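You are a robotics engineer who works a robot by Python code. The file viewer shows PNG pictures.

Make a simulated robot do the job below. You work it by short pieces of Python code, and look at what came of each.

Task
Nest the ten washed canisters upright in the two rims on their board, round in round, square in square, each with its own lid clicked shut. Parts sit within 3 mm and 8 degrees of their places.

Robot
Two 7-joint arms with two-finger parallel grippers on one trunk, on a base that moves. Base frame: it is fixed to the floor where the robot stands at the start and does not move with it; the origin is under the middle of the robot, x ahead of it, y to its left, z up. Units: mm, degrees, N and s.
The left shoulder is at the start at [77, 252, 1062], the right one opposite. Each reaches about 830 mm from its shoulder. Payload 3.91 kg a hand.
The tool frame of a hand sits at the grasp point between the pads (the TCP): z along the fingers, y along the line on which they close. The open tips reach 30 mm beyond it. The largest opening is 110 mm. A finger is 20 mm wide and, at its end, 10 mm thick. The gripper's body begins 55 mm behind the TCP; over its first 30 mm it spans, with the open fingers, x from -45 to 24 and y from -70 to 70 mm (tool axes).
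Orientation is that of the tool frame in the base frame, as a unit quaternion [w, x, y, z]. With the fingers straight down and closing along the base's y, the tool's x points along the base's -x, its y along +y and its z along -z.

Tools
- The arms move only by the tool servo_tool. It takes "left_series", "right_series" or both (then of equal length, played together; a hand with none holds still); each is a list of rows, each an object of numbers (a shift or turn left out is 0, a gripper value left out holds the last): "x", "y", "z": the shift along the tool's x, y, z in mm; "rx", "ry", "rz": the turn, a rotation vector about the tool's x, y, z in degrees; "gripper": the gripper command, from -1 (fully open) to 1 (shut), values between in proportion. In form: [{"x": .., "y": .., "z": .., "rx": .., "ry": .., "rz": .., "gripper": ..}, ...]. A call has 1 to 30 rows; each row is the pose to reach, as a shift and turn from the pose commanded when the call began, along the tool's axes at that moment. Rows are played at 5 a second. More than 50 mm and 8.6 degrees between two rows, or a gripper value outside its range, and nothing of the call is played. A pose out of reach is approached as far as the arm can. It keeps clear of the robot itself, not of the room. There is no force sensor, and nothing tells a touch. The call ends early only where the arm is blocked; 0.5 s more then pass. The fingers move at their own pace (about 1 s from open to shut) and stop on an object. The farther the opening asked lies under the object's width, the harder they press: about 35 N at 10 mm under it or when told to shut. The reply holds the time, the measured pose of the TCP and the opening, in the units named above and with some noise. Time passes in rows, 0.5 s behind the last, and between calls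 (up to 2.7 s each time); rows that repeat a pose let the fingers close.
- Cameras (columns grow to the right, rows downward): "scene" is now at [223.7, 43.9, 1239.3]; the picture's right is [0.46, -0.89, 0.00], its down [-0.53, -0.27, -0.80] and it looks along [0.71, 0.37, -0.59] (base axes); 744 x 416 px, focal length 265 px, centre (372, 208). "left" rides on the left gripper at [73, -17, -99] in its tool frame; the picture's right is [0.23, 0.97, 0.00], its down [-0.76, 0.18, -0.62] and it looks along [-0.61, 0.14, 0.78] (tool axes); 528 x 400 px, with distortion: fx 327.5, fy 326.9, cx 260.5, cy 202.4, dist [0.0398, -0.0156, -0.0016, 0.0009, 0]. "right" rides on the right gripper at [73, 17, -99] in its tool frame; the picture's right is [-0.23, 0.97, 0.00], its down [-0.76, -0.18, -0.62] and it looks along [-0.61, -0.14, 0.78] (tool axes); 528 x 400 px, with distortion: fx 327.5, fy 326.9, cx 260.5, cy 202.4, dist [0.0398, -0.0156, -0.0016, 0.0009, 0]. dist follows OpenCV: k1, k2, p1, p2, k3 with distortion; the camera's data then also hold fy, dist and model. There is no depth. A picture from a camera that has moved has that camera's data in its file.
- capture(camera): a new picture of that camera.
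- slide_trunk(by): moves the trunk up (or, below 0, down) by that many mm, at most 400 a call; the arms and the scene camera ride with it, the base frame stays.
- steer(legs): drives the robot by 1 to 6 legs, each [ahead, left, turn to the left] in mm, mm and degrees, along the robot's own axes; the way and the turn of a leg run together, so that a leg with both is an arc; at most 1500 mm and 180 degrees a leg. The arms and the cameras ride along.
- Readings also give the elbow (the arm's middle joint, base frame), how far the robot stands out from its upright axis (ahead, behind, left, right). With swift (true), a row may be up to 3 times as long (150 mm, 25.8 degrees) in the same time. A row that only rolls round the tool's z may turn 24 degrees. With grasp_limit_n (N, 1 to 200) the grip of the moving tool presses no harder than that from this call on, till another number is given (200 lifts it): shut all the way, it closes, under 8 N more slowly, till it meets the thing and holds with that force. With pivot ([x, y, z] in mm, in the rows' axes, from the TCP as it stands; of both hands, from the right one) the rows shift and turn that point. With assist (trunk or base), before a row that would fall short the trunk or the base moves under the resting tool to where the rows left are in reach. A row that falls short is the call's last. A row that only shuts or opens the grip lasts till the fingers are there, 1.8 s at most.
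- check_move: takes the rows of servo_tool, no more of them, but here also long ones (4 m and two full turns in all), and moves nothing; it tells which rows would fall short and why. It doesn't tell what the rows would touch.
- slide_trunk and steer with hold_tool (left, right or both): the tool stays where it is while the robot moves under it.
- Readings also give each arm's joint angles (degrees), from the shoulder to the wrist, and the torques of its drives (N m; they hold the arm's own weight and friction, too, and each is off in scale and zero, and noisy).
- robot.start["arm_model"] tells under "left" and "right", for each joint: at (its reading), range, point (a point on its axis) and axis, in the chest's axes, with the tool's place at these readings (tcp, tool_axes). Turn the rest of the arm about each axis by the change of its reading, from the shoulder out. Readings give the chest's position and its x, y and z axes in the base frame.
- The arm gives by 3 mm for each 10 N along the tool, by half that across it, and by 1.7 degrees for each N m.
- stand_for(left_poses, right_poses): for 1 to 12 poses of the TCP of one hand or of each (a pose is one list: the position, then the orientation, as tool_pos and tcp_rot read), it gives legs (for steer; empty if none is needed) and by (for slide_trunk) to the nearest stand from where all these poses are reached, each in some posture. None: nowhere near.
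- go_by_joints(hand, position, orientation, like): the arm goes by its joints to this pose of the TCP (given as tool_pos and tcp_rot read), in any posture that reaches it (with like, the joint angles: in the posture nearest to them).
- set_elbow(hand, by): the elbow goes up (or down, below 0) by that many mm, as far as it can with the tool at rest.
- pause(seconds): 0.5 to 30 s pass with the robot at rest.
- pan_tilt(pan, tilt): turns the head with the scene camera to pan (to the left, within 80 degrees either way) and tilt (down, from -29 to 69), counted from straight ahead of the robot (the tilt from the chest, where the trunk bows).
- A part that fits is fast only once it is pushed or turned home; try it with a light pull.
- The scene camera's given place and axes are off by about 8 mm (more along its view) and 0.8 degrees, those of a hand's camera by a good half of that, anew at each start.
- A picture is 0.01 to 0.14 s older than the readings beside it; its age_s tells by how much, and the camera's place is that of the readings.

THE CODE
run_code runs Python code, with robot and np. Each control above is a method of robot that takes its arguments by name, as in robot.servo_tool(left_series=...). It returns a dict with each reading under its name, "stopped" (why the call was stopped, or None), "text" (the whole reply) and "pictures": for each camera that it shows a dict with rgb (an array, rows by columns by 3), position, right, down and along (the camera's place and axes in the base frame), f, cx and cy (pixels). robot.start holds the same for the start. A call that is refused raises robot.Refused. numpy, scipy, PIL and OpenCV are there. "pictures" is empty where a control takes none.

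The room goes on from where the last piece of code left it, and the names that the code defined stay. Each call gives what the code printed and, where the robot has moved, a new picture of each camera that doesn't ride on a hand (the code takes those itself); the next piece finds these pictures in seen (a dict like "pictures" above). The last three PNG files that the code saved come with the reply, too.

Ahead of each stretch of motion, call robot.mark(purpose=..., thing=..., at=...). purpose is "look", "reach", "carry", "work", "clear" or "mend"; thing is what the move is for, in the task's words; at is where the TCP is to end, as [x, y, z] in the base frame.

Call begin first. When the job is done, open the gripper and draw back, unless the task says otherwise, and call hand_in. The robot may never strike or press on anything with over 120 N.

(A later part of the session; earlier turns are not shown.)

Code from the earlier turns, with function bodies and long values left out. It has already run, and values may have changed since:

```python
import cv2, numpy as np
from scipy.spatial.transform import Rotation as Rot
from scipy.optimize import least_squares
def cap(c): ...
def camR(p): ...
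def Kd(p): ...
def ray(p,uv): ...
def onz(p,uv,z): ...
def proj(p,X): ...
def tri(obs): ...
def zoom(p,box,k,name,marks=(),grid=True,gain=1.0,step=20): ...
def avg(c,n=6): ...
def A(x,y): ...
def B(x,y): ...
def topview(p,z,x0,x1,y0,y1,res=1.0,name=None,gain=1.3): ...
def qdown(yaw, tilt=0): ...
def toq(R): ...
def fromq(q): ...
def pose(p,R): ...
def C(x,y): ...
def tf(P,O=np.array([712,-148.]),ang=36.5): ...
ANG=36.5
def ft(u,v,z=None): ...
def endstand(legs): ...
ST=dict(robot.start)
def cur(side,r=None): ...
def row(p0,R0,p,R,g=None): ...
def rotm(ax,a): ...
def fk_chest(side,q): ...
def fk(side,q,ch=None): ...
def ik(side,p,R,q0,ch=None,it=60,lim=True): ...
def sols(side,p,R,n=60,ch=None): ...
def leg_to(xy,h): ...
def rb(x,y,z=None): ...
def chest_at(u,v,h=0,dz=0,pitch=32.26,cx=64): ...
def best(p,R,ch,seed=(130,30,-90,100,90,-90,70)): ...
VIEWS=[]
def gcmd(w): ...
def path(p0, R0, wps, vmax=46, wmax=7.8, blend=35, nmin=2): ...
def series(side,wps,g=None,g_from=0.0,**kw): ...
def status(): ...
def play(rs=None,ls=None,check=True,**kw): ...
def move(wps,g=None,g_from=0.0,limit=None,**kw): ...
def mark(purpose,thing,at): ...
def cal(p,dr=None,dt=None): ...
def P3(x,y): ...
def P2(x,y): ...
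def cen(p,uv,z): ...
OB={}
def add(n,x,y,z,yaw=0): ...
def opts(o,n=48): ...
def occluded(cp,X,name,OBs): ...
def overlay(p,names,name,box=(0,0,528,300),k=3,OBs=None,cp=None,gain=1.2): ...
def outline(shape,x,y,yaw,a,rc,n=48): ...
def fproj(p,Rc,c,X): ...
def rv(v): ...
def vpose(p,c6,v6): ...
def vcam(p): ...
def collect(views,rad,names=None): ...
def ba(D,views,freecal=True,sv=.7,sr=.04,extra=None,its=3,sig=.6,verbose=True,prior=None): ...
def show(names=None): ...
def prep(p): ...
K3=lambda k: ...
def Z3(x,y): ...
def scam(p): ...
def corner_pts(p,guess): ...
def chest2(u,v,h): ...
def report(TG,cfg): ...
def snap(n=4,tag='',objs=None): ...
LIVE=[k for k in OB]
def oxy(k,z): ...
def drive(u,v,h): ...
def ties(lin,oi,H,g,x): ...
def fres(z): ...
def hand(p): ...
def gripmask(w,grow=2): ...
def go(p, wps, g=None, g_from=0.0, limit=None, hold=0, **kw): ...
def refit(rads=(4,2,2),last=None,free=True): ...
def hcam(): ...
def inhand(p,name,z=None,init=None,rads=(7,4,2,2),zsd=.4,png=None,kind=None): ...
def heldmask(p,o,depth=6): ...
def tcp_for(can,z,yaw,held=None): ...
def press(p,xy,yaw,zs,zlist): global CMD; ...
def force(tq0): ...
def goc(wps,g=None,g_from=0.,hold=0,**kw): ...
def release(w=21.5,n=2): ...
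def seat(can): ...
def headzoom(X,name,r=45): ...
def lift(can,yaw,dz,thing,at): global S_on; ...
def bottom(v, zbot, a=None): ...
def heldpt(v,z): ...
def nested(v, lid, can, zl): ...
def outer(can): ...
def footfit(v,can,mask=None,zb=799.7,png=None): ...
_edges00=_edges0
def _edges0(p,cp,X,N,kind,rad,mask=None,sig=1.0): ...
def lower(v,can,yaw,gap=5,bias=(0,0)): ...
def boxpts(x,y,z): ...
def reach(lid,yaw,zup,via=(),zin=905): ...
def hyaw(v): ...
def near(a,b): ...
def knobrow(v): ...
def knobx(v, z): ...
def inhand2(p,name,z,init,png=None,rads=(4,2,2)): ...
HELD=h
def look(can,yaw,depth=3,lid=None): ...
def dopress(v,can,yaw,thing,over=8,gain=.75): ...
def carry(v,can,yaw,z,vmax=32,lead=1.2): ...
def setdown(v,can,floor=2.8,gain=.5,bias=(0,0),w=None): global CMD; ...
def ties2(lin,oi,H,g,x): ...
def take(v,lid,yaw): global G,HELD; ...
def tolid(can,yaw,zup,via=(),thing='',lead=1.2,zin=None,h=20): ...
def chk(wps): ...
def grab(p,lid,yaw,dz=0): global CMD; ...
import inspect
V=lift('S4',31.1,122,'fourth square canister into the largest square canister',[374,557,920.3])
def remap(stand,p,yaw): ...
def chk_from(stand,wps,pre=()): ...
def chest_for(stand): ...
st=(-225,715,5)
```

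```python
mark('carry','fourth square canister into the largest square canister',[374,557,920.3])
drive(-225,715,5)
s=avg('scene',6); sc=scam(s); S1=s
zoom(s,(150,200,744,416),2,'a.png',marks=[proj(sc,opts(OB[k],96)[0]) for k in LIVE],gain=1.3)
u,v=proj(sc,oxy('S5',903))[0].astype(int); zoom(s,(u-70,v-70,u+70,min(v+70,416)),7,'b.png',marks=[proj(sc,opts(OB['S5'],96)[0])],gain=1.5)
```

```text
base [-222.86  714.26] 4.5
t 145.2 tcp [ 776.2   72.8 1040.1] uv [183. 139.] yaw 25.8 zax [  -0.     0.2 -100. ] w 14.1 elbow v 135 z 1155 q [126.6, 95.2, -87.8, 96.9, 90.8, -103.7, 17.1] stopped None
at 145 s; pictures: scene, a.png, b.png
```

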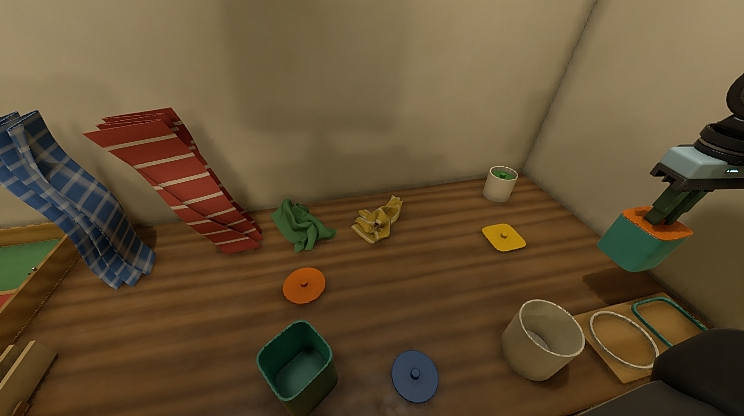

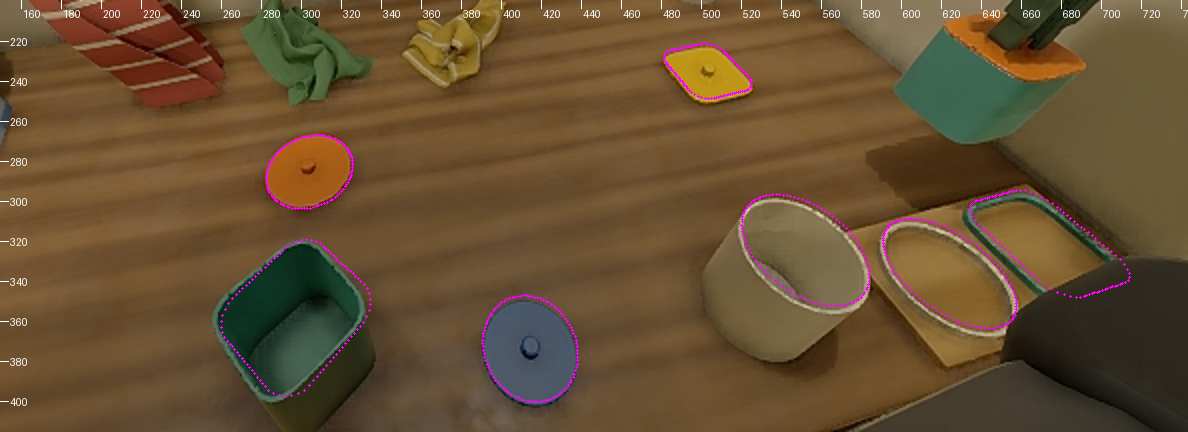

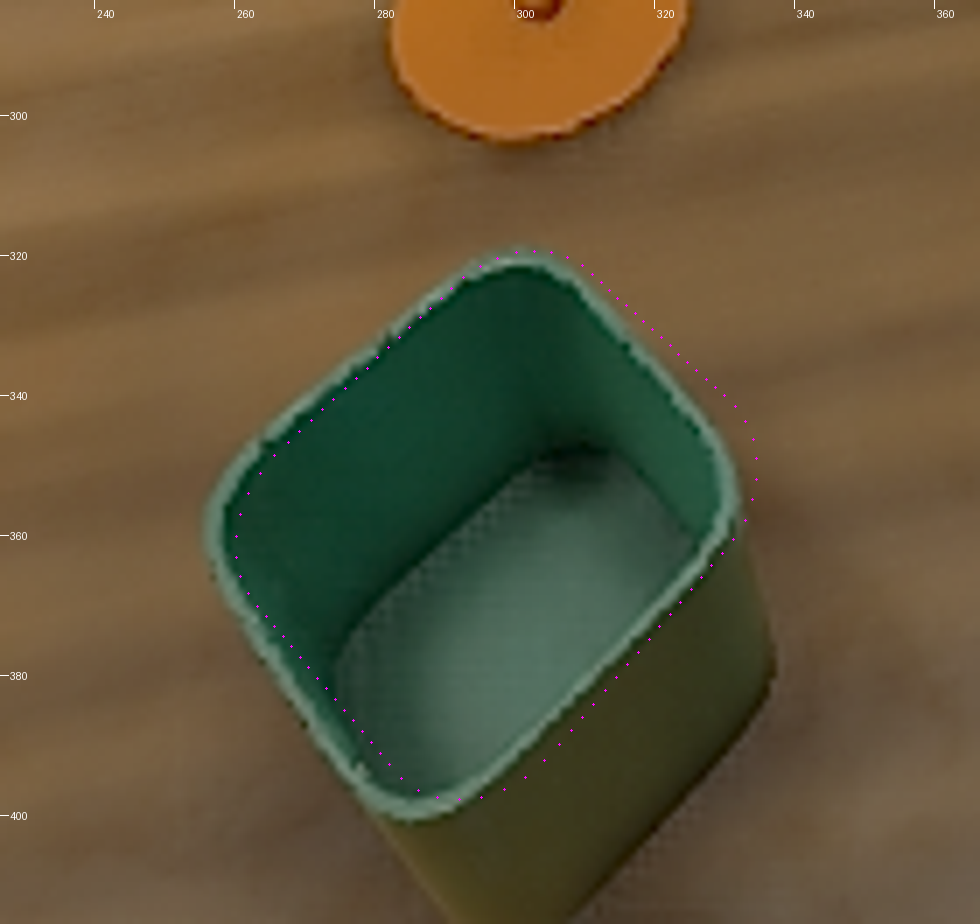

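```python
def scenefit(s,known,unknown,rads=(5,3,2,2)):
    prep(s); sc0=scam(s); R0=camR(sc0); c0=sc0['position']; par=np.zeros(6); U={k:dict(OB[k]) for k in unknown}
    def cam(par):
        q=dict(sc0); R=rv(par[3:])@R0; q['position']=c0+par[:3]; q['right'],q['down'],q['along']=R.T; return q
    for rad in rads:
        cp=cam(par); D=[]
        for k in known+unknown:
            o=U.get(k,OB[k]); X,N=opts(o,96); e,n,ok=_edges00(s,cp,X,N,o['kind'],rad,None,.9); D.append((k,e,n,ok))
        def f(x):
            cp=cam(x[:6]); r=[]
            for k,e,n,ok in D:
                o=OB[k]
                if k in U: i=6+3*unknown.index(k); o=dict(o,x=x[i],y=x[i+1],yaw=x[i+2] if o['shape']=='S' else o['yaw'])
                r.append(((proj(cp,opts(o,96)[0])-e)*n).sum(1)[ok])
            return np.r_[np.concatenate(r),x[:3]/3,x[3:6]/.3]
        x0=np.r_[par,np.ravel([[U[k][j] for j in('x','y','yaw')] for k in unknown])]
        sol=least_squares(f,x0,loss='soft_l1',f_scale=.4); par=sol.x[:6]
        for i,k in enumerate(unknown): U[k].update(x=sol.x[6+3*i],y=sol.x[7+3*i],yaw=sol.x[8+3*i] if OB[k]['shape']=='S' else 0)
    print(par,np.median(abs(sol.fun)).round(2),{k:[round(U[k][j],1) for j in('x','y','yaw')] for k in U}); return cam(par),U
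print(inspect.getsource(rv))
cp1,U=scenefit(S1,['SL5','RL4','R5','R4','ringR','ringS'],['S5','RL5'])
for k in U: OB[k].update(U[k])
zoom(S1,(240,200,744,416),3,'a.png',marks=[proj(cp1,opts(OB[k],96)[0]) for k in LIVE],gain=1.3)
V=snap(tag='rear1'); heldmask(V,HELD,86); overlay(V,LIVE,'b.png')
```

```text
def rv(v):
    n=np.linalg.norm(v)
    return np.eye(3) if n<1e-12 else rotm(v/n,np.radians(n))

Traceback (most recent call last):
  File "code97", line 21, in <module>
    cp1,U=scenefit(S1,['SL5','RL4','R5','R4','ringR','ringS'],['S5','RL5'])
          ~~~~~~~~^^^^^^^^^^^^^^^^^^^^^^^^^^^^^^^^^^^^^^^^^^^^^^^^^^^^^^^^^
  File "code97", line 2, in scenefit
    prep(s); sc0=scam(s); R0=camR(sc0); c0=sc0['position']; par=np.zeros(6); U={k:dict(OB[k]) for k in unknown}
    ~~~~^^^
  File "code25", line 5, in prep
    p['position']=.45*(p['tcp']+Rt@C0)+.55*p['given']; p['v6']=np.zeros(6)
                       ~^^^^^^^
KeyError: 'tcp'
at 145 s; pictures: none, as the robot has not moved
```

```python
def scenefit(s,known,unknown,rads=(5,3,2,2)):
    sc0=scam(s); R0=camR(sc0); c0=sc0['position']; par=np.zeros(6); U={k:dict(OB[k]) for k in unknown}
    def cam(par):
        q=dict(sc0); R=rv(par[3:])@R0; q['position']=c0+par[:3]; q['right'],q['down'],q['along']=R.T; return q
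    for rad in rads:
        cp=cam(par); D=[]
        for k in known+unknown:
            o=U.get(k,OB[k]); X,N=opts(o,96); e,n,ok=_edges00(s,cp,X,N,o['kind'],rad,None,.9); D.append((k,e,n,ok))
        def f(x):
            cp=cam(x[:6]); r=[]
            for k,e,n,ok in D:
                o=OB[k]
                if k in U: i=6+3*unknown.index(k); o=dict(o,x=x[i],y=x[i+1],yaw=x[i+2] if o['shape']=='S' else o['yaw'])
                r.append(((proj(cp,opts(o,96)[0])-e)*n).sum(1)[ok])
            return np.r_[np.concatenate(r),x[:3]/3,x[3:6]/.3]
        x0=np.r_[par,np.ravel([[U[k][j] for j in('x','y','yaw')] for k in unknown])]
        sol=least_squares(f,x0,loss='soft_l1',f_scale=.4); par=sol.x[:6]
        for i,k in enumerate(unknown): U[k].update(x=sol.x[6+3*i],y=sol.x[7+3*i],yaw=sol.x[8+3*i] if OB[k]['shape']=='S' else 0)
    print(par,np.median(abs(sol.fun)).round(2),{k:[round(U[k][j],1) for j in('x','y','yaw')] for k in U}); return cam(par),U
cp1,U=scenefit(S1,['SL5','RL4','R5','R4','ringR','ringS'],['S5','RL5'])
for k in U: OB[k].update(U[k])
zoom(S1,(240,200,744,416),3,'a.png',marks=[proj(cp1,opts(OB[k],96)[0]) for k in LIVE],gain=1.3)
V=snap(tag='rear1'); heldmask(V,HELD,86); overlay(V,LIVE,'b.png')
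```

```text
[ 2.51 -0.45  6.45  0.07  0.13  0.14] 0.13 {'S5': [np.float64(373.4), np.float64(564.6), np.float64(-20.9)], 'RL5': [np.float64(530.0), np.float64(671.9), 0]}
at 145 s; pictures: a.png, b.png
```

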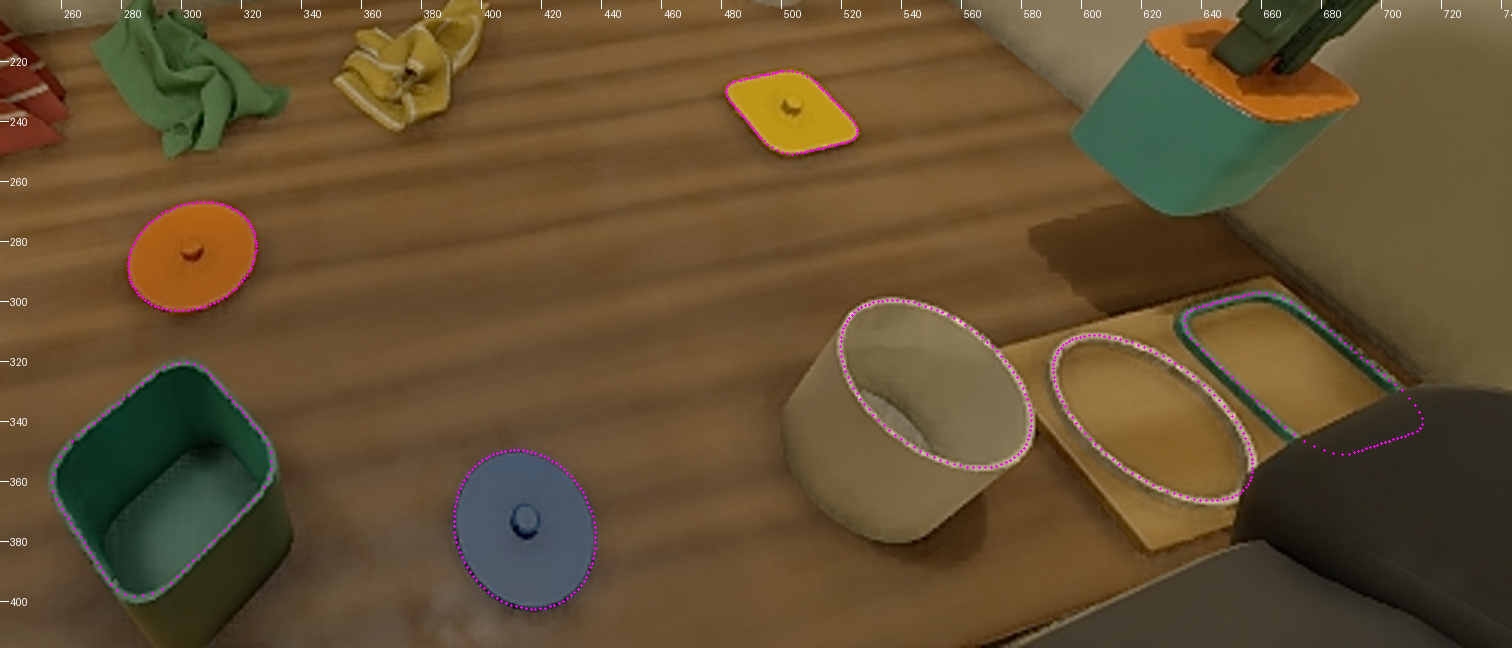

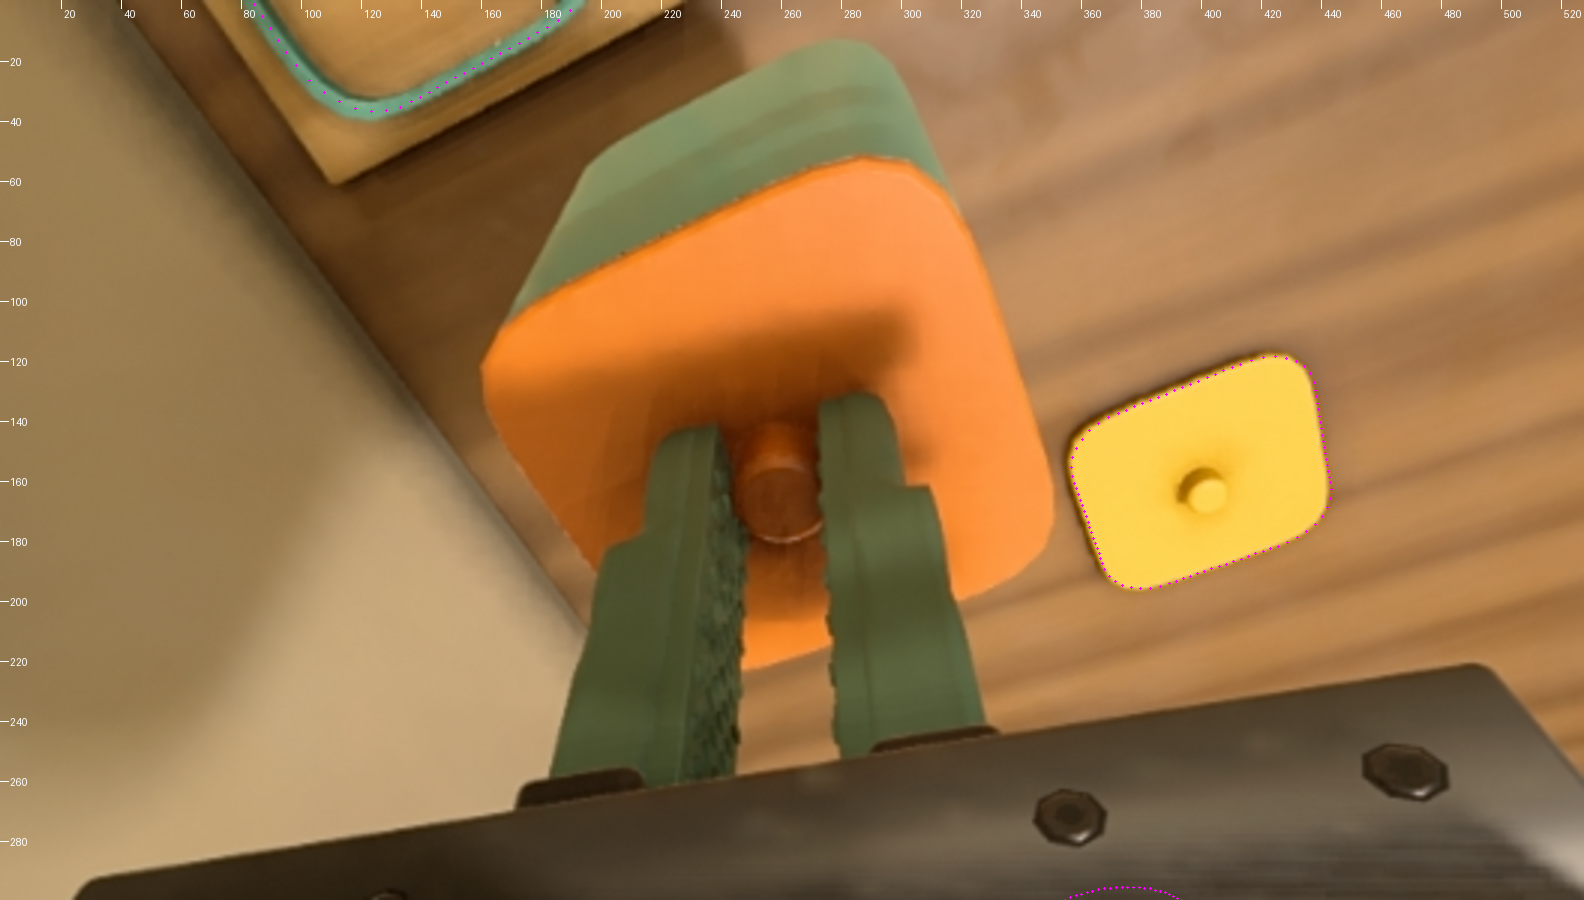

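```python
refit()
def visible(p,yaw,X,depth):
    cp=hcam(); L=Rot.from_euler('z',-yaw,degrees=True).apply(X-p); uv=proj(cp,L); q={'width':15}; heldmask(q,HELD,depth); m=q['mask']
    ok=(uv[:,0]>3)&(uv[:,0]<524)&(uv[:,1]>3)&(uv[:,1]<396); ok&=m[np.clip(uv[:,1].astype(int),0,399),np.clip(uv[:,0].astype(int),0,527)]==0
    return ok.mean().round(2)
Y=near(OB['S5']['yaw']-HELD['yaw'],57); print(Y,tf(oxy('S5',0)))
X=opts(OB['S5'],96)[0]
for u in (130,150,170,190):
    print(u,[(v,visible(ft(u,v,1040),Y,X,86)) for v in (640,660,680,700)])
print(visible(tcp_for('S5',S_on+103+9,Y),Y,X,86))
```

```text
view rear1 [-0.04  0.53  0.19  0.02  0.    0.02] {'SL5': (48, 0.21), 'ringS': (15, 0.15)} cam [  78.39   18.37 -106.14] [-0.18  0.18 -0.11]
57.430299739255005 [151.72 774.21]
130 [(640, np.float64(1.0)), (660, np.float64(0.77)), (680, np.float64(0.67)), (700, np.float64(0.53))]
150 [(640, np.float64(1.0)), (660, np.float64(1.0)), (680, np.float64(0.71)), (700, np.float64(0.61))]
170 [(640, np.float64(0.92)), (660, np.float64(0.89)), (680, np.float64(0.67)), (700, np.float64(0.52))]
190 [(640, np.float64(0.53)), (660, np.float64(0.67)), (680, np.float64(0.65)), (700, np.float64(0.39))]
0.31
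at 145 s; pictures: none, as the robot has not moved
```

```python
go(V,[(ft(205,430,1043),qdown(42)),(ft(152,655,1040),qdown(Y))],blend=120)
V=snap(tag='nearS5'); heldmask(V,HELD,86); refit((6,4,2,2)); show(['S5','RL5']); overlay(V,LIVE,'a.png'); footfit(V,'S5')
```

```text
t 148.5 tcp [ 441.   469.1 1039.6] uv [149. 657.] yaw 57.6 zax [  -0.2   -0.1 -100. ] w 14.1 elbow v 350 z 1215 q [125.7, 30.9, -86.9, 123.6, 102.5, -92.0, 76.7] stopped None
view nearS5 [ 0.96 -0.03  0.3   0.   -0.05  0.  ] {'RL4': (19, 0.27), 'S5': (48, 0.24), 'RL5': (14, 0.05)} cam [  78.45   18.34 -106.15] [-0.18  0.18 -0.12]
S5     [372.02 563.89 902.77 -20.72  43.83  21.4 ] uv [150. 774.] [0.38 0.49 0.54 0.44 0.13 0.76]
RL5    [528.43 670.8  807.45  -0.01  47.23  19.74] uv [339. 767.] [ 1.63  1.71  0.46 15.    1.9   3.  ]
foot S5 [371.75 564.33 -20.38] rim fit [372.02 563.89 -20.72] 24 0.13
at 148 s; pictures: scene, a.png
```

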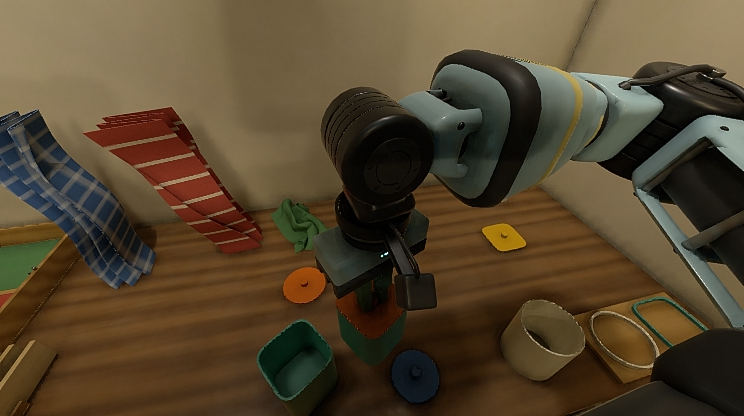

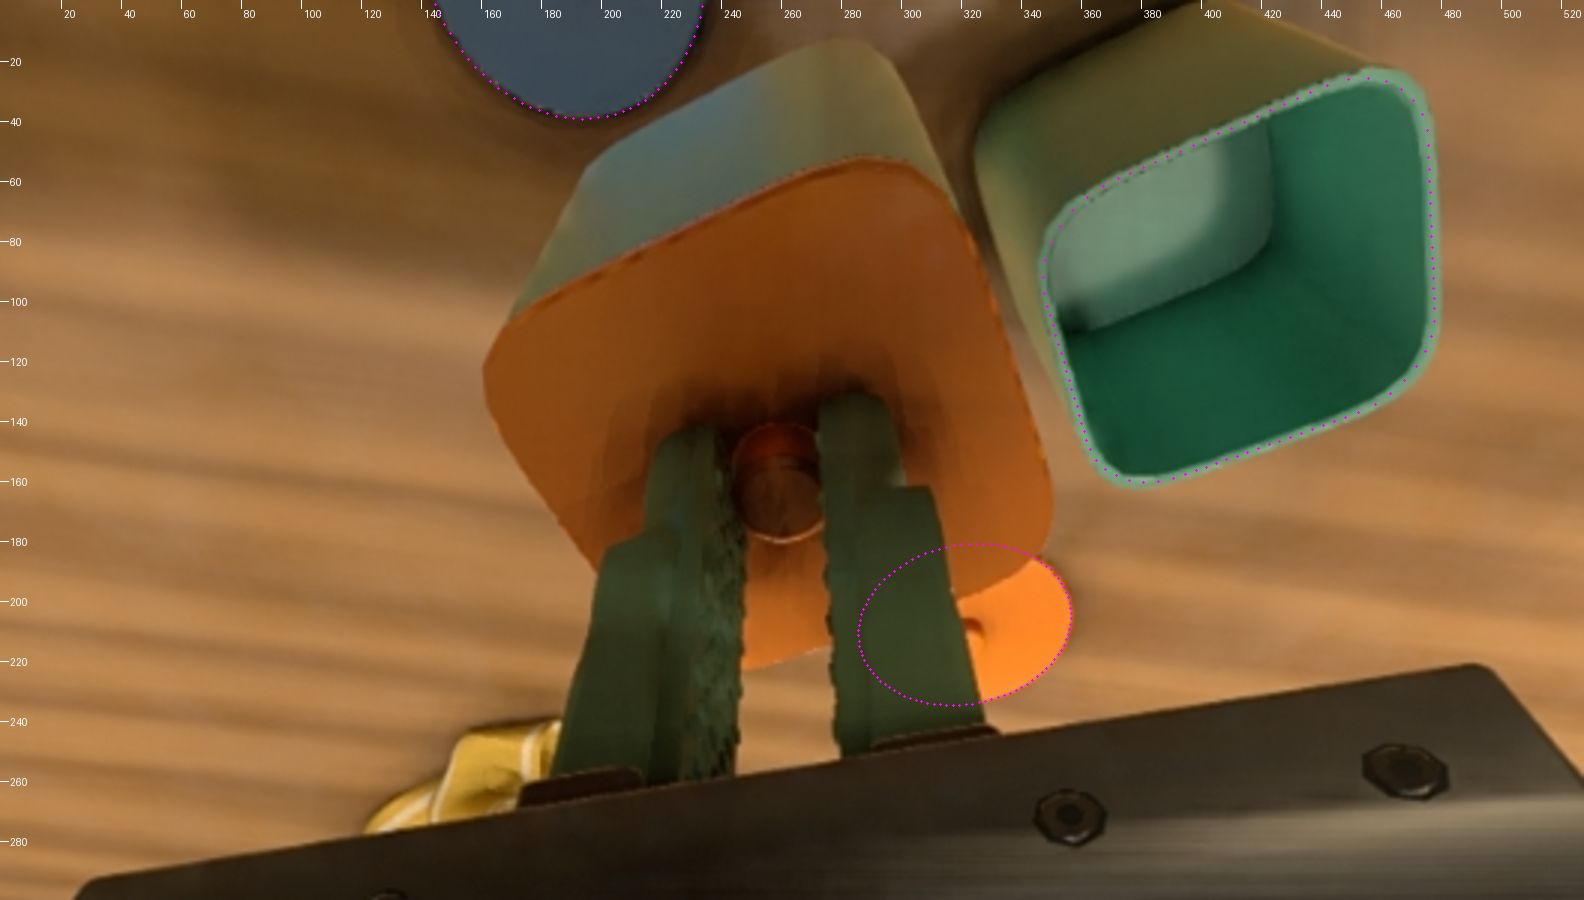

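```python
HELD.update(x=.4,y=.4); Y=near(OB['S5']['yaw']-HELD['yaw'],57); print(Y)
carry(V,'S5',Y,S_on+103+10); V=look('S5',Y,depth=86); footfit(V,'S5'); print(tcp_for('S5',0,Y)); headzoom(hand(V)[0]-[0,0,110],'b.png',60)
```

```text
57.57586015531632
t 150.1 tcp [ 373.8  560.8 1030.3] uv [150. 771.] yaw 57.5 zax [   0.1   -0.2 -100. ] w 14.1 elbow v 468 z 1216 q [124.0, 10.6, -88.4, 107.8, 99.8, -90.3, 80.9] stopped None
view overS5 [-0.04  0.16 -0.07  0.01  0.    0.  ] {'RL4': (13, 0.31)} cam [  78.45   18.33 -106.14] [-0.19  0.18 -0.12]
hand [ 373.98  560.88 1029.97] yaw 57.5 held at [373.87 561.37 997.61] held yaw 69.2 seat 937.3327740432547
S5     [372.04 563.85 902.77 -20.71  43.83  21.44] uv [150. 774.] [0.38 0.49 0.54 0.44 0.13 0.77]
foot S5 [371.71 564.05 -20.31] rim fit [372.04 563.85 -20.71] 4 0.12
[372.17 563.3    0.  ]
at 150 s; pictures: scene, a.png, b.png
```

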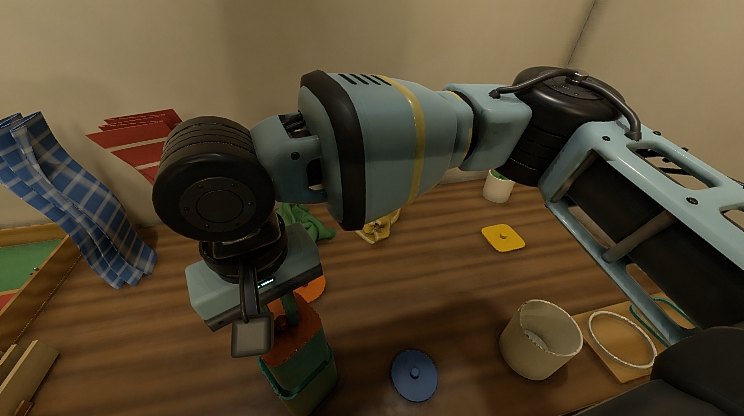

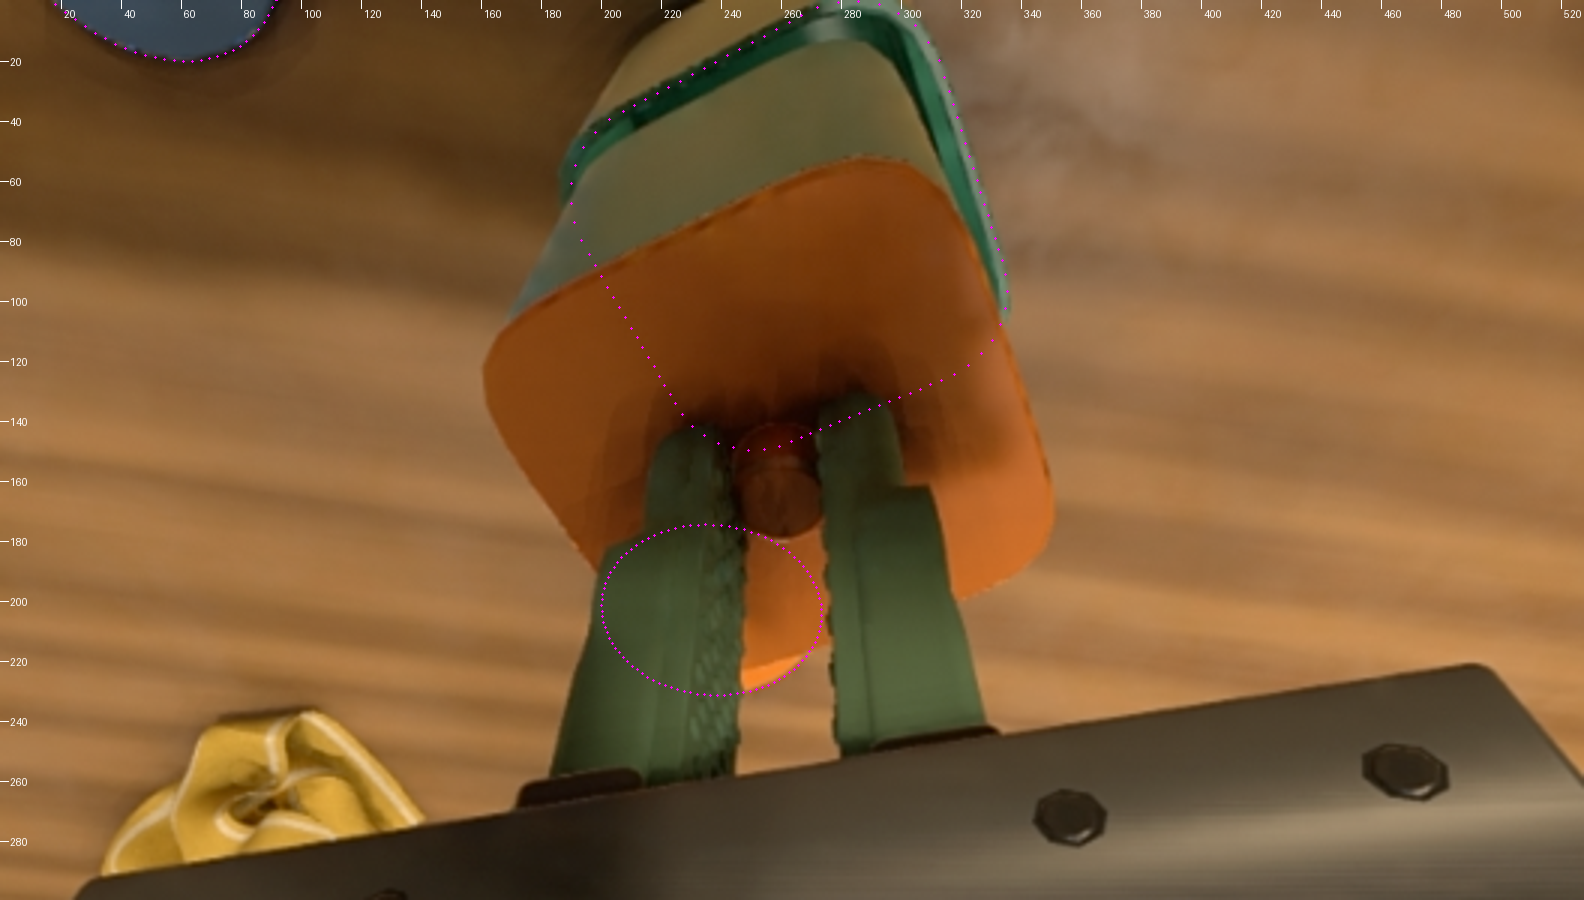

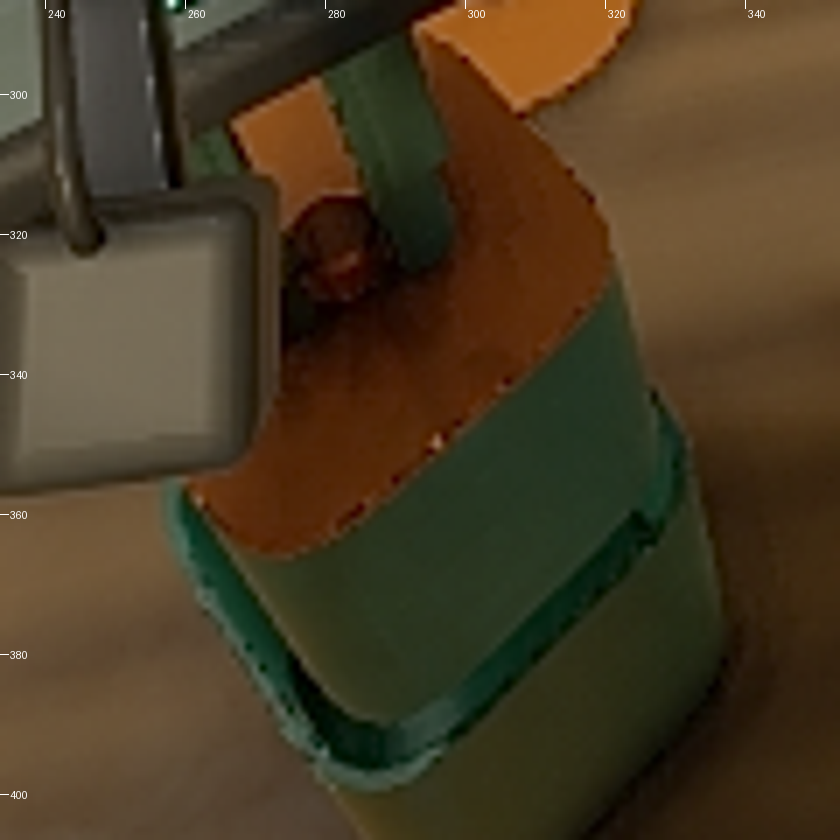

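```python
V=lower(V,'S5',Y,gap=4)
```

```text
t 152.3 tcp [373.  565.2 924.3] uv [152. 775.] yaw 57.5 zax [  -0.2   -0.1 -100. ] w 14.1 elbow v 471 z 1158 q [116.6, 9.4, -98.5, 107.7, 89.0, -81.7, 81.8] stopped None
view inS5 [0.01 0.12 0.09 0.01 0.   0.  ] {'S5': (33, 0.38)} cam [  78.45   18.33 -106.14] [-0.19  0.18 -0.12]
hand [373.31 564.53 924.09] want [372.17 563.18 920.28] foot [372.97 565.08 835.75]
S5     [372.05 563.73 902.77 -20.85  43.82  21.34] uv [150. 774.] [0.32 0.39 0.51 0.29 0.11 0.48]
at 152 s; pictures: scene, a.png
```

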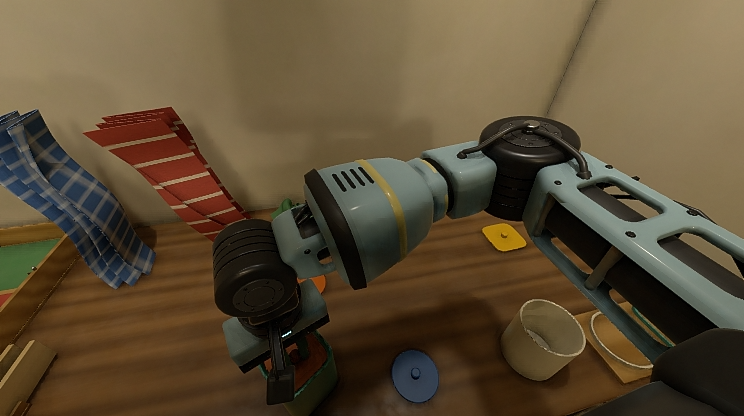

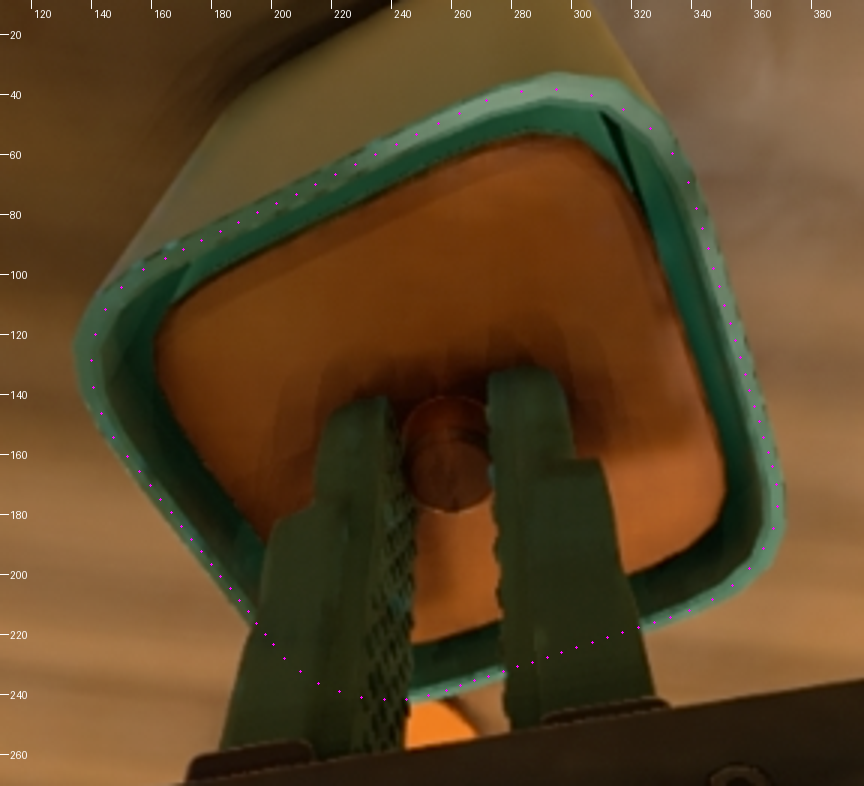

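```python
setdown(V,'S5',floor=2.8,gain=.45,w=22); V=snap(tag='setS4'); refit(); print(hand(V)[0]); nested(V,'SL4','S5',OB['S5']['z']-14.9)
```

```text
shift [-0.4  -0.61]
t 153.4 tcp [371.8 565.2 921. ] uv [151. 776.] yaw 57.5 zax [  -0.2    0.4 -100. ] w 22.4 elbow v 471 z 1157 q [116.2, 9.3, -98.7, 107.8, 88.3, -81.5, 82.2] stopped None
view setS4 [-0.49 -0.24 -0.25 -0.01  0.01  0.  ] {'S5': (32, 0.26)} cam [  78.45   18.34 -106.14] [-0.19  0.18 -0.11]
[372.09 564.39 921.37]
inner minus outer: 0.78 1.79 yaw 2.3 outer moved -0.08 0.05 [(np.int64(51), np.float64(0.73)), (np.int64(66), np.float64(0.42))]
at 153 s; pictures: scene, n.png
```

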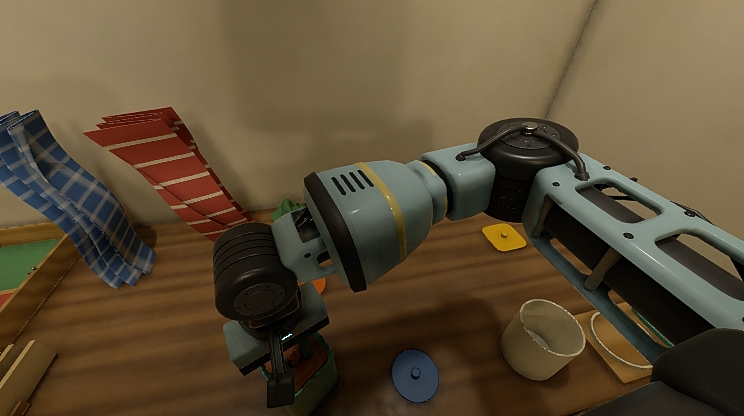

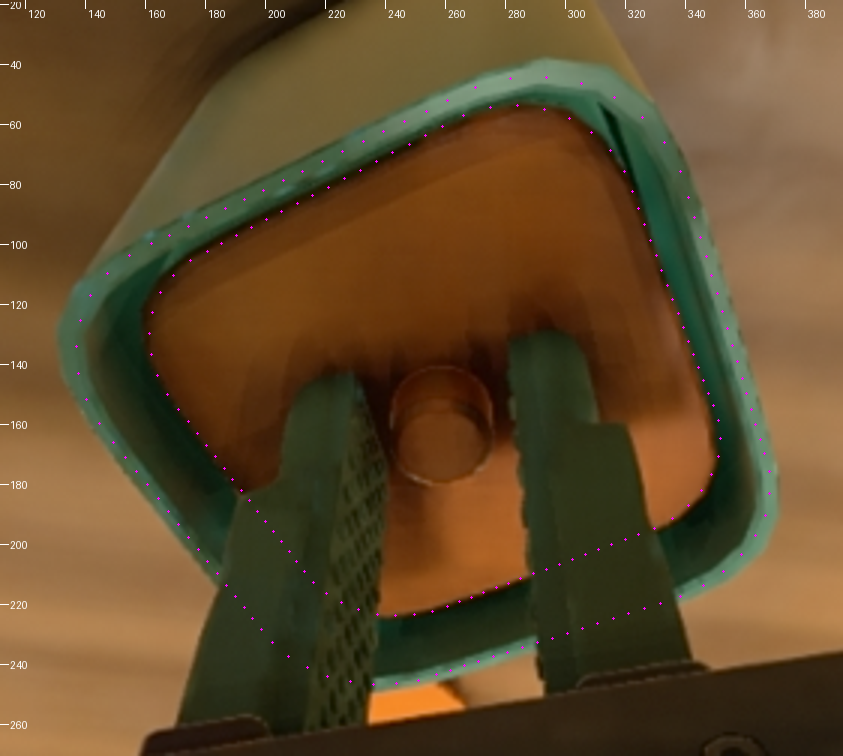

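```python
h=inhand2(V,'SL4',887.8-hand(V)[0][2],dict(x=.4,y=.4,yaw=11.7),png='a.png')
p,R=hand(V); c=p+Rot.from_euler('z',hyaw(V),degrees=True).apply([h['x'],h['y'],0]); print(c[:2]-oxy('S5',0)[:2],hyaw(V)+h['yaw']-90-OB['S5']['yaw'])
print(knobx(V,887.8-hand(V)[0][2])); print(heldpt(V,-33.6))
```

```text
in hand SL4 [ 1.46  0.01 12.18] n 45 mad 0.27
[0.61 1.82] 0.7238895017793325
(np.float64(180.30770470075478), np.float64(2.5599002007375216))
[372.   564.97 887.77]
at 153 s; pictures: a.png
```

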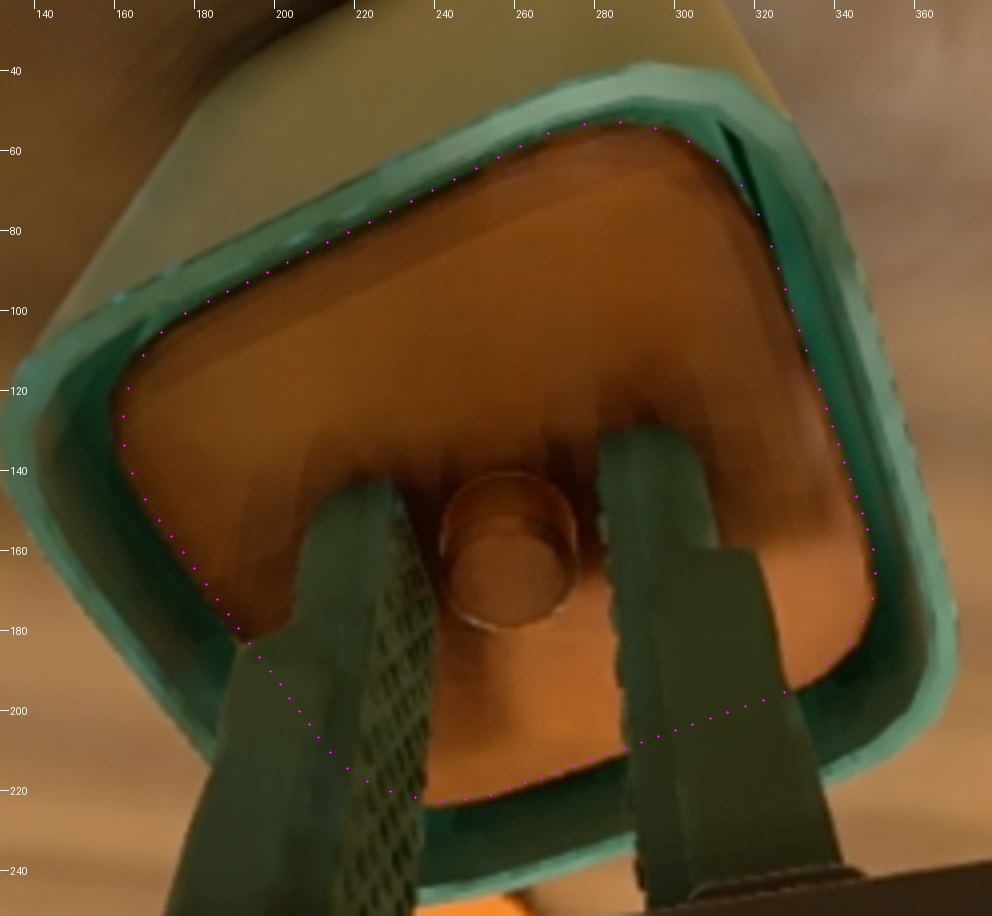

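```python
for i,v in enumerate(VIEWS):
    print(i,v['tag'],hand(v)[0].round(1),round(hyaw(v),1),v['width'],v['objs'][-3:] if False else '')
```

```text
0 R3p [ 420.1  296.9 1030.5] 35.9 109.9 
1 R4p [ 420.6  296.7 1129.5] 35.9 109.9 
2 R5p [ 555.   235.  1090.6] 29.9 109.9 
3 R6p [ 610.2  161.7 1071.2] 12.3 109.9 
4 R7p [ 822.   270.3 1070.4] 12.5 109.9 
5 V1 [ 825.7  366.9 1070.9] 22.8 109.9 
6 V2 [1020.6  175.   951.1] -53.4 35.6 
7 V3 [1026.8  166.4  860.6] -53.9 29.4 
8 V4 [1024.8  164.6  839.4] -53.4 29.4 
9 V5 [1026.   165.4  839.5] -53.3 14.6 
10 V6 [864.1  25.6 886.4] -53.4 14.5 
11 V7 [864.4  26.4 867.8] -53.4 14.5 
12 V8 [864.8  24.6 856.8] -53.4 14.5 
13 V9 [863.6  25.2 913.8] -53.4 14.5 
14 V10 [807.3 101.9 909. ] -53.9 14.5 
15 V11 [807.3 101.2 861.3] -53.5 14.5 
16 V12 [807.2 100.5 899.7] -53.5 21.3 
17 V13 [865.4 462.7 859. ] 10.2 30.6 
18 overR2 [805.3 102.9 900.8] 10.1 14.5 
19 pressedR2 [807.5 102.4 878.5] 10.1 14.5 
20 liftR2 [807.6 101.4 955.4] 10.1 14.5 
21 overR3 [678.1 298.  949.9] 9.9 14.5 
22 inR3 [677.7 294.6 886.7] 10.1 14.5 
23 set R3 [679.4 295.5 880.9] 10.0 22.2 
24 reachRL3 [611.4 563.6 863.3] 19.8 30.8 
25 overR3 [678.7 295.6 918.4] 20.2 14.5 
26 pressedR3 [680.3 297.4 897.7] 19.9 14.5 
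27 liftR3 [681.8 295.9 994.1] 19.8 14.5 
28 overR4 [1066.5  295.7  992.3] 20.1 14.5 
29 inR4 [1064.8  296.1  905.2] 20.1 14.5 
30 set R4 [1064.3  297.   900.9] 20.0 22.3 
31 set R4 b [1066.   296.2  901.2] 20.0 14.3 
32 rel R4 [1065.8  296.7  901.1] 20.0 22.5 
33 preS2 [1146.2  242.   899.1] 37.8 17.3 
34 relS2 [696.8 313.2 856.7] 5.0 17.3 
35 reachSL1 [563.3 338.1 864.5] 42.1 30.3 
36 overS1 [785.3 202.1 872.5] -8.6 14.5 
37 overS1 [781.8 206.7 865.9] -7.2 14.5 
38 pressedS1 [783.2 206.4 857.2] -7.2 14.5 
39 liftS1 [783.5 206.3 914.6] -7.1 14.5 
40 overS2@ [706.6 290.  908.6] 5.3 14.5 
41 inS2@ [707.8 290.5 864. ] 3.7 14.5 
42 set S2 [707.1 290.3 861.1] 3.7 21.4 
43 reachSL2 [478.8 278.4 861.5] -27.8 30.4 
44 overS2@ [707.  290.9 897.6] -15.4 14.2 
45 pressedS2@ [709.  289.7 877.9] -15.3 14.2 
46 liftS2@ [708.5 289.4 955.9] -15.4 14.2 
47 overS3 [975.8 424.1 949.9] -9.8 14.2 
48 inS3 [978.3 423.3 883.8] -9.2 14.2 
49 set S3 [978.  423.5 881.3] -9.2 22.0 
50 reachSL3 [765.6 422.9 863.2] 8.0 30.2 
51 overS3 [979.1 423.4 918.2] 2.5 14.0 
52 pressedS3 [978.9 424.9 896.8] 2.6 14.0 
53 liftS3 [979.4 423.2 994.1] 2.5 14.1 
54 overS4 [915.7 149.3 989.3] 34.0 14.1 
55 inS4 [916.8 147.8 903.8] 34.3 14.1 
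56 set S4 [916.8 149.  901.1] 34.3 22.3 
57 reachSL4 [563.  454.9 861.1] 25.0 30.0 
58 overS4 [912.4 147.6 936.9] 30.3 14.1 
59 pressedS4 [914.4 147.6 917.5] 31.2 14.1 
60 liftS4 [ 914.   146.9 1040.9] 31.4 14.1 
61 rear1 [ 776.2   73.  1040.8] 25.6 14.1 
62 nearS5 [ 441.6  468.7 1040.2] 57.6 14.1 
63 overS5 [ 374.   560.9 1030. ] 57.5 14.1 
64 inS5 [373.5 564.6 924.1] 57.5 14.1 
65 setS4 [372.1 564.4 921.4] 57.5 22.4
at 153 s; pictures: none, as the robot has not moved
```

```python
def inner_off(v,lid,can,zl,yaw0):
    p,R=hand(v); Yh=hyaw(v); loc=Rot.from_euler('z',-Yh,degrees=True).apply(oxy(can,p[2])-p)
    h=inhand2(v,lid,zl-p[2],dict(x=loc[0],y=loc[1],yaw=near(OB[can]['yaw']-Yh,0)))
    c=p+Rot.from_euler('z',Yh,degrees=True).apply([h['x'],h['y'],0]); d=c-oxy(can,p[2]); return d[:2],near(Yh+h['yaw']-OB[can]['yaw'],0)
for i,lid,can in ((42,'SL1','S2@'),(49,'SL2','S3'),(56,'SL3','S4'),(65,'SL4','S5')):
    for dz in (15.0,14.2):
        d,dy=inner_off(VIEWS[i],lid,can,OB[can]['z']-dz,0); print(can,dz,'world',d,'yaw',round(dy,1),'can yaw',round(OB[can]['yaw'],1))
    nested(VIEWS[i],lid,can,OB[can]['z']-14.5)
```

```text
in hand SL1 [1.1  0.38 0.98] n 40 mad 0.29
S2@ 15.0 world [0.88 0.54] yaw -0.4 can yaw 5.1
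in hand SL1 [0.72 0.49 0.77] n 40 mad 0.20
S2@ 14.2 world [0.49 0.61] yaw -0.6 can yaw 5.1
inner minus outer: 0.28 0.76 yaw -1.6 outer moved 0.03 0.35 [(np.int64(16), np.float64(0.09)), (np.int64(42), np.float64(0.23))]
in hand SL2 [ 0.38 -0.21 20.03] n 53 mad 0.35
S3 15.0 world [ 1.54 -1.15] yaw -0.5 can yaw 11.3
in hand SL2 [ 0.07 -0.23 19.83] n 54 mad 0.33
S3 14.2 world [ 1.24 -1.12] yaw -0.7 can yaw 11.3
inner minus outer: 1.16 -0.72 yaw -1.7 outer moved 0.02 -0.03 [(np.int64(27), np.float64(0.32)), (np.int64(60), np.float64(0.39))]
in hand SL3 [-0.63 -0.5   8.31] n 62 mad 0.27
S4 15.0 world [1.66 0.39] yaw -0.3 can yaw 42.9
in hand SL3 [-0.95 -0.49  7.93] n 64 mad 0.23
S4 14.2 world [1.39 0.23] yaw -0.6 can yaw 42.9
inner minus outer: 1.48 0.09 yaw -0.5 outer moved -0.05 0.06 [(np.int64(44), np.float64(0.22)), (np.int64(68), np.float64(0.35))]
in hand SL4 [ 1.4  -0.04 12.51] n 47 mad 0.29
S5 15.0 world [0.62 1.73] yaw 1.1 can yaw -21.0
in hand SL4 [ 1.29 -0.14 12.51] n 61 mad 0.44
S5 14.2 world [0.65 1.58] yaw 1.1 can yaw -21.0
inner minus outer: 0.65 1.21 yaw 1.1 outer moved -0.08 0.05 [(np.int64(64), np.float64(0.47)), (np.int64(66), np.float64(0.42))]
at 153 s; pictures: n.png
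```

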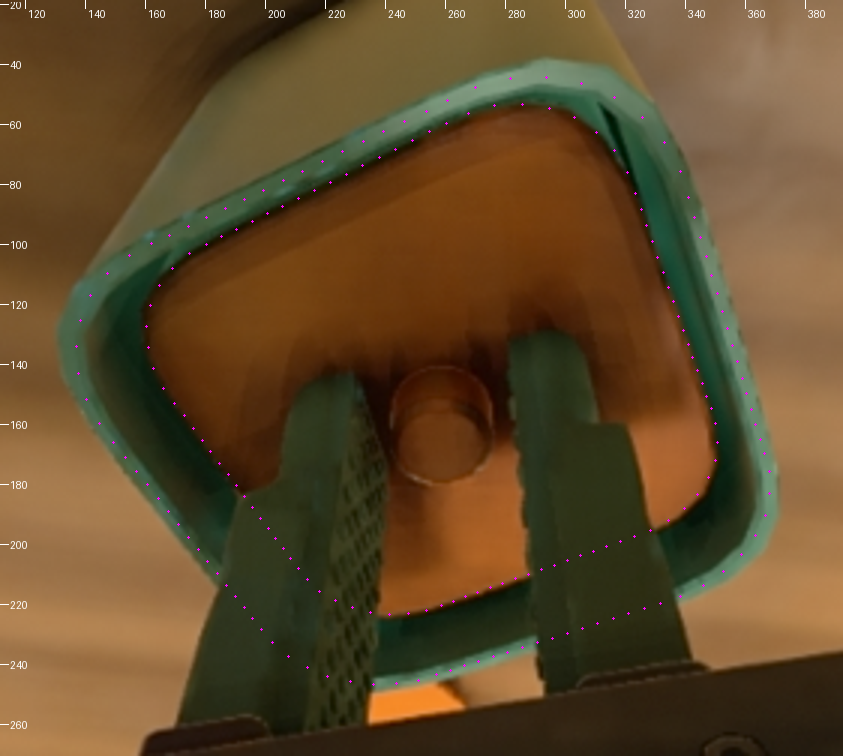

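```python
mark('reach','lid of the largest square canister',oxy('SL5',839.5))
V=reach('SL5',30.5,968,via=[(ft(270,500,955),qdown(44))],zin=900)
```

```text
t 157.2 tcp [864.4 266.5 863.2] uv [369. 243.] yaw 30.7 zax [   0.1    0.2 -100. ] w 30.5 elbow v 213 z 1127 q [108.0, 59.3, -98.1, 66.1, 92.5, -75.6, 17.0] stopped None
view reachSL5 [-0.25  0.18 -0.13  0.    0.01  0.  ] {'SL5': (37, 0.21)} cam [  78.44   18.36 -106.14] [-0.19  0.18 -0.11]
[863.52 267.33 863.96] [864.59 265.41 840.  ]
SL5    [864.59 265.41 807.33  38.49  45.44  21.6 ] uv [369. 242.] [0.18 0.17 0.39 0.12 0.04 0.2 ]
at 157 s; pictures: scene, a.png
```

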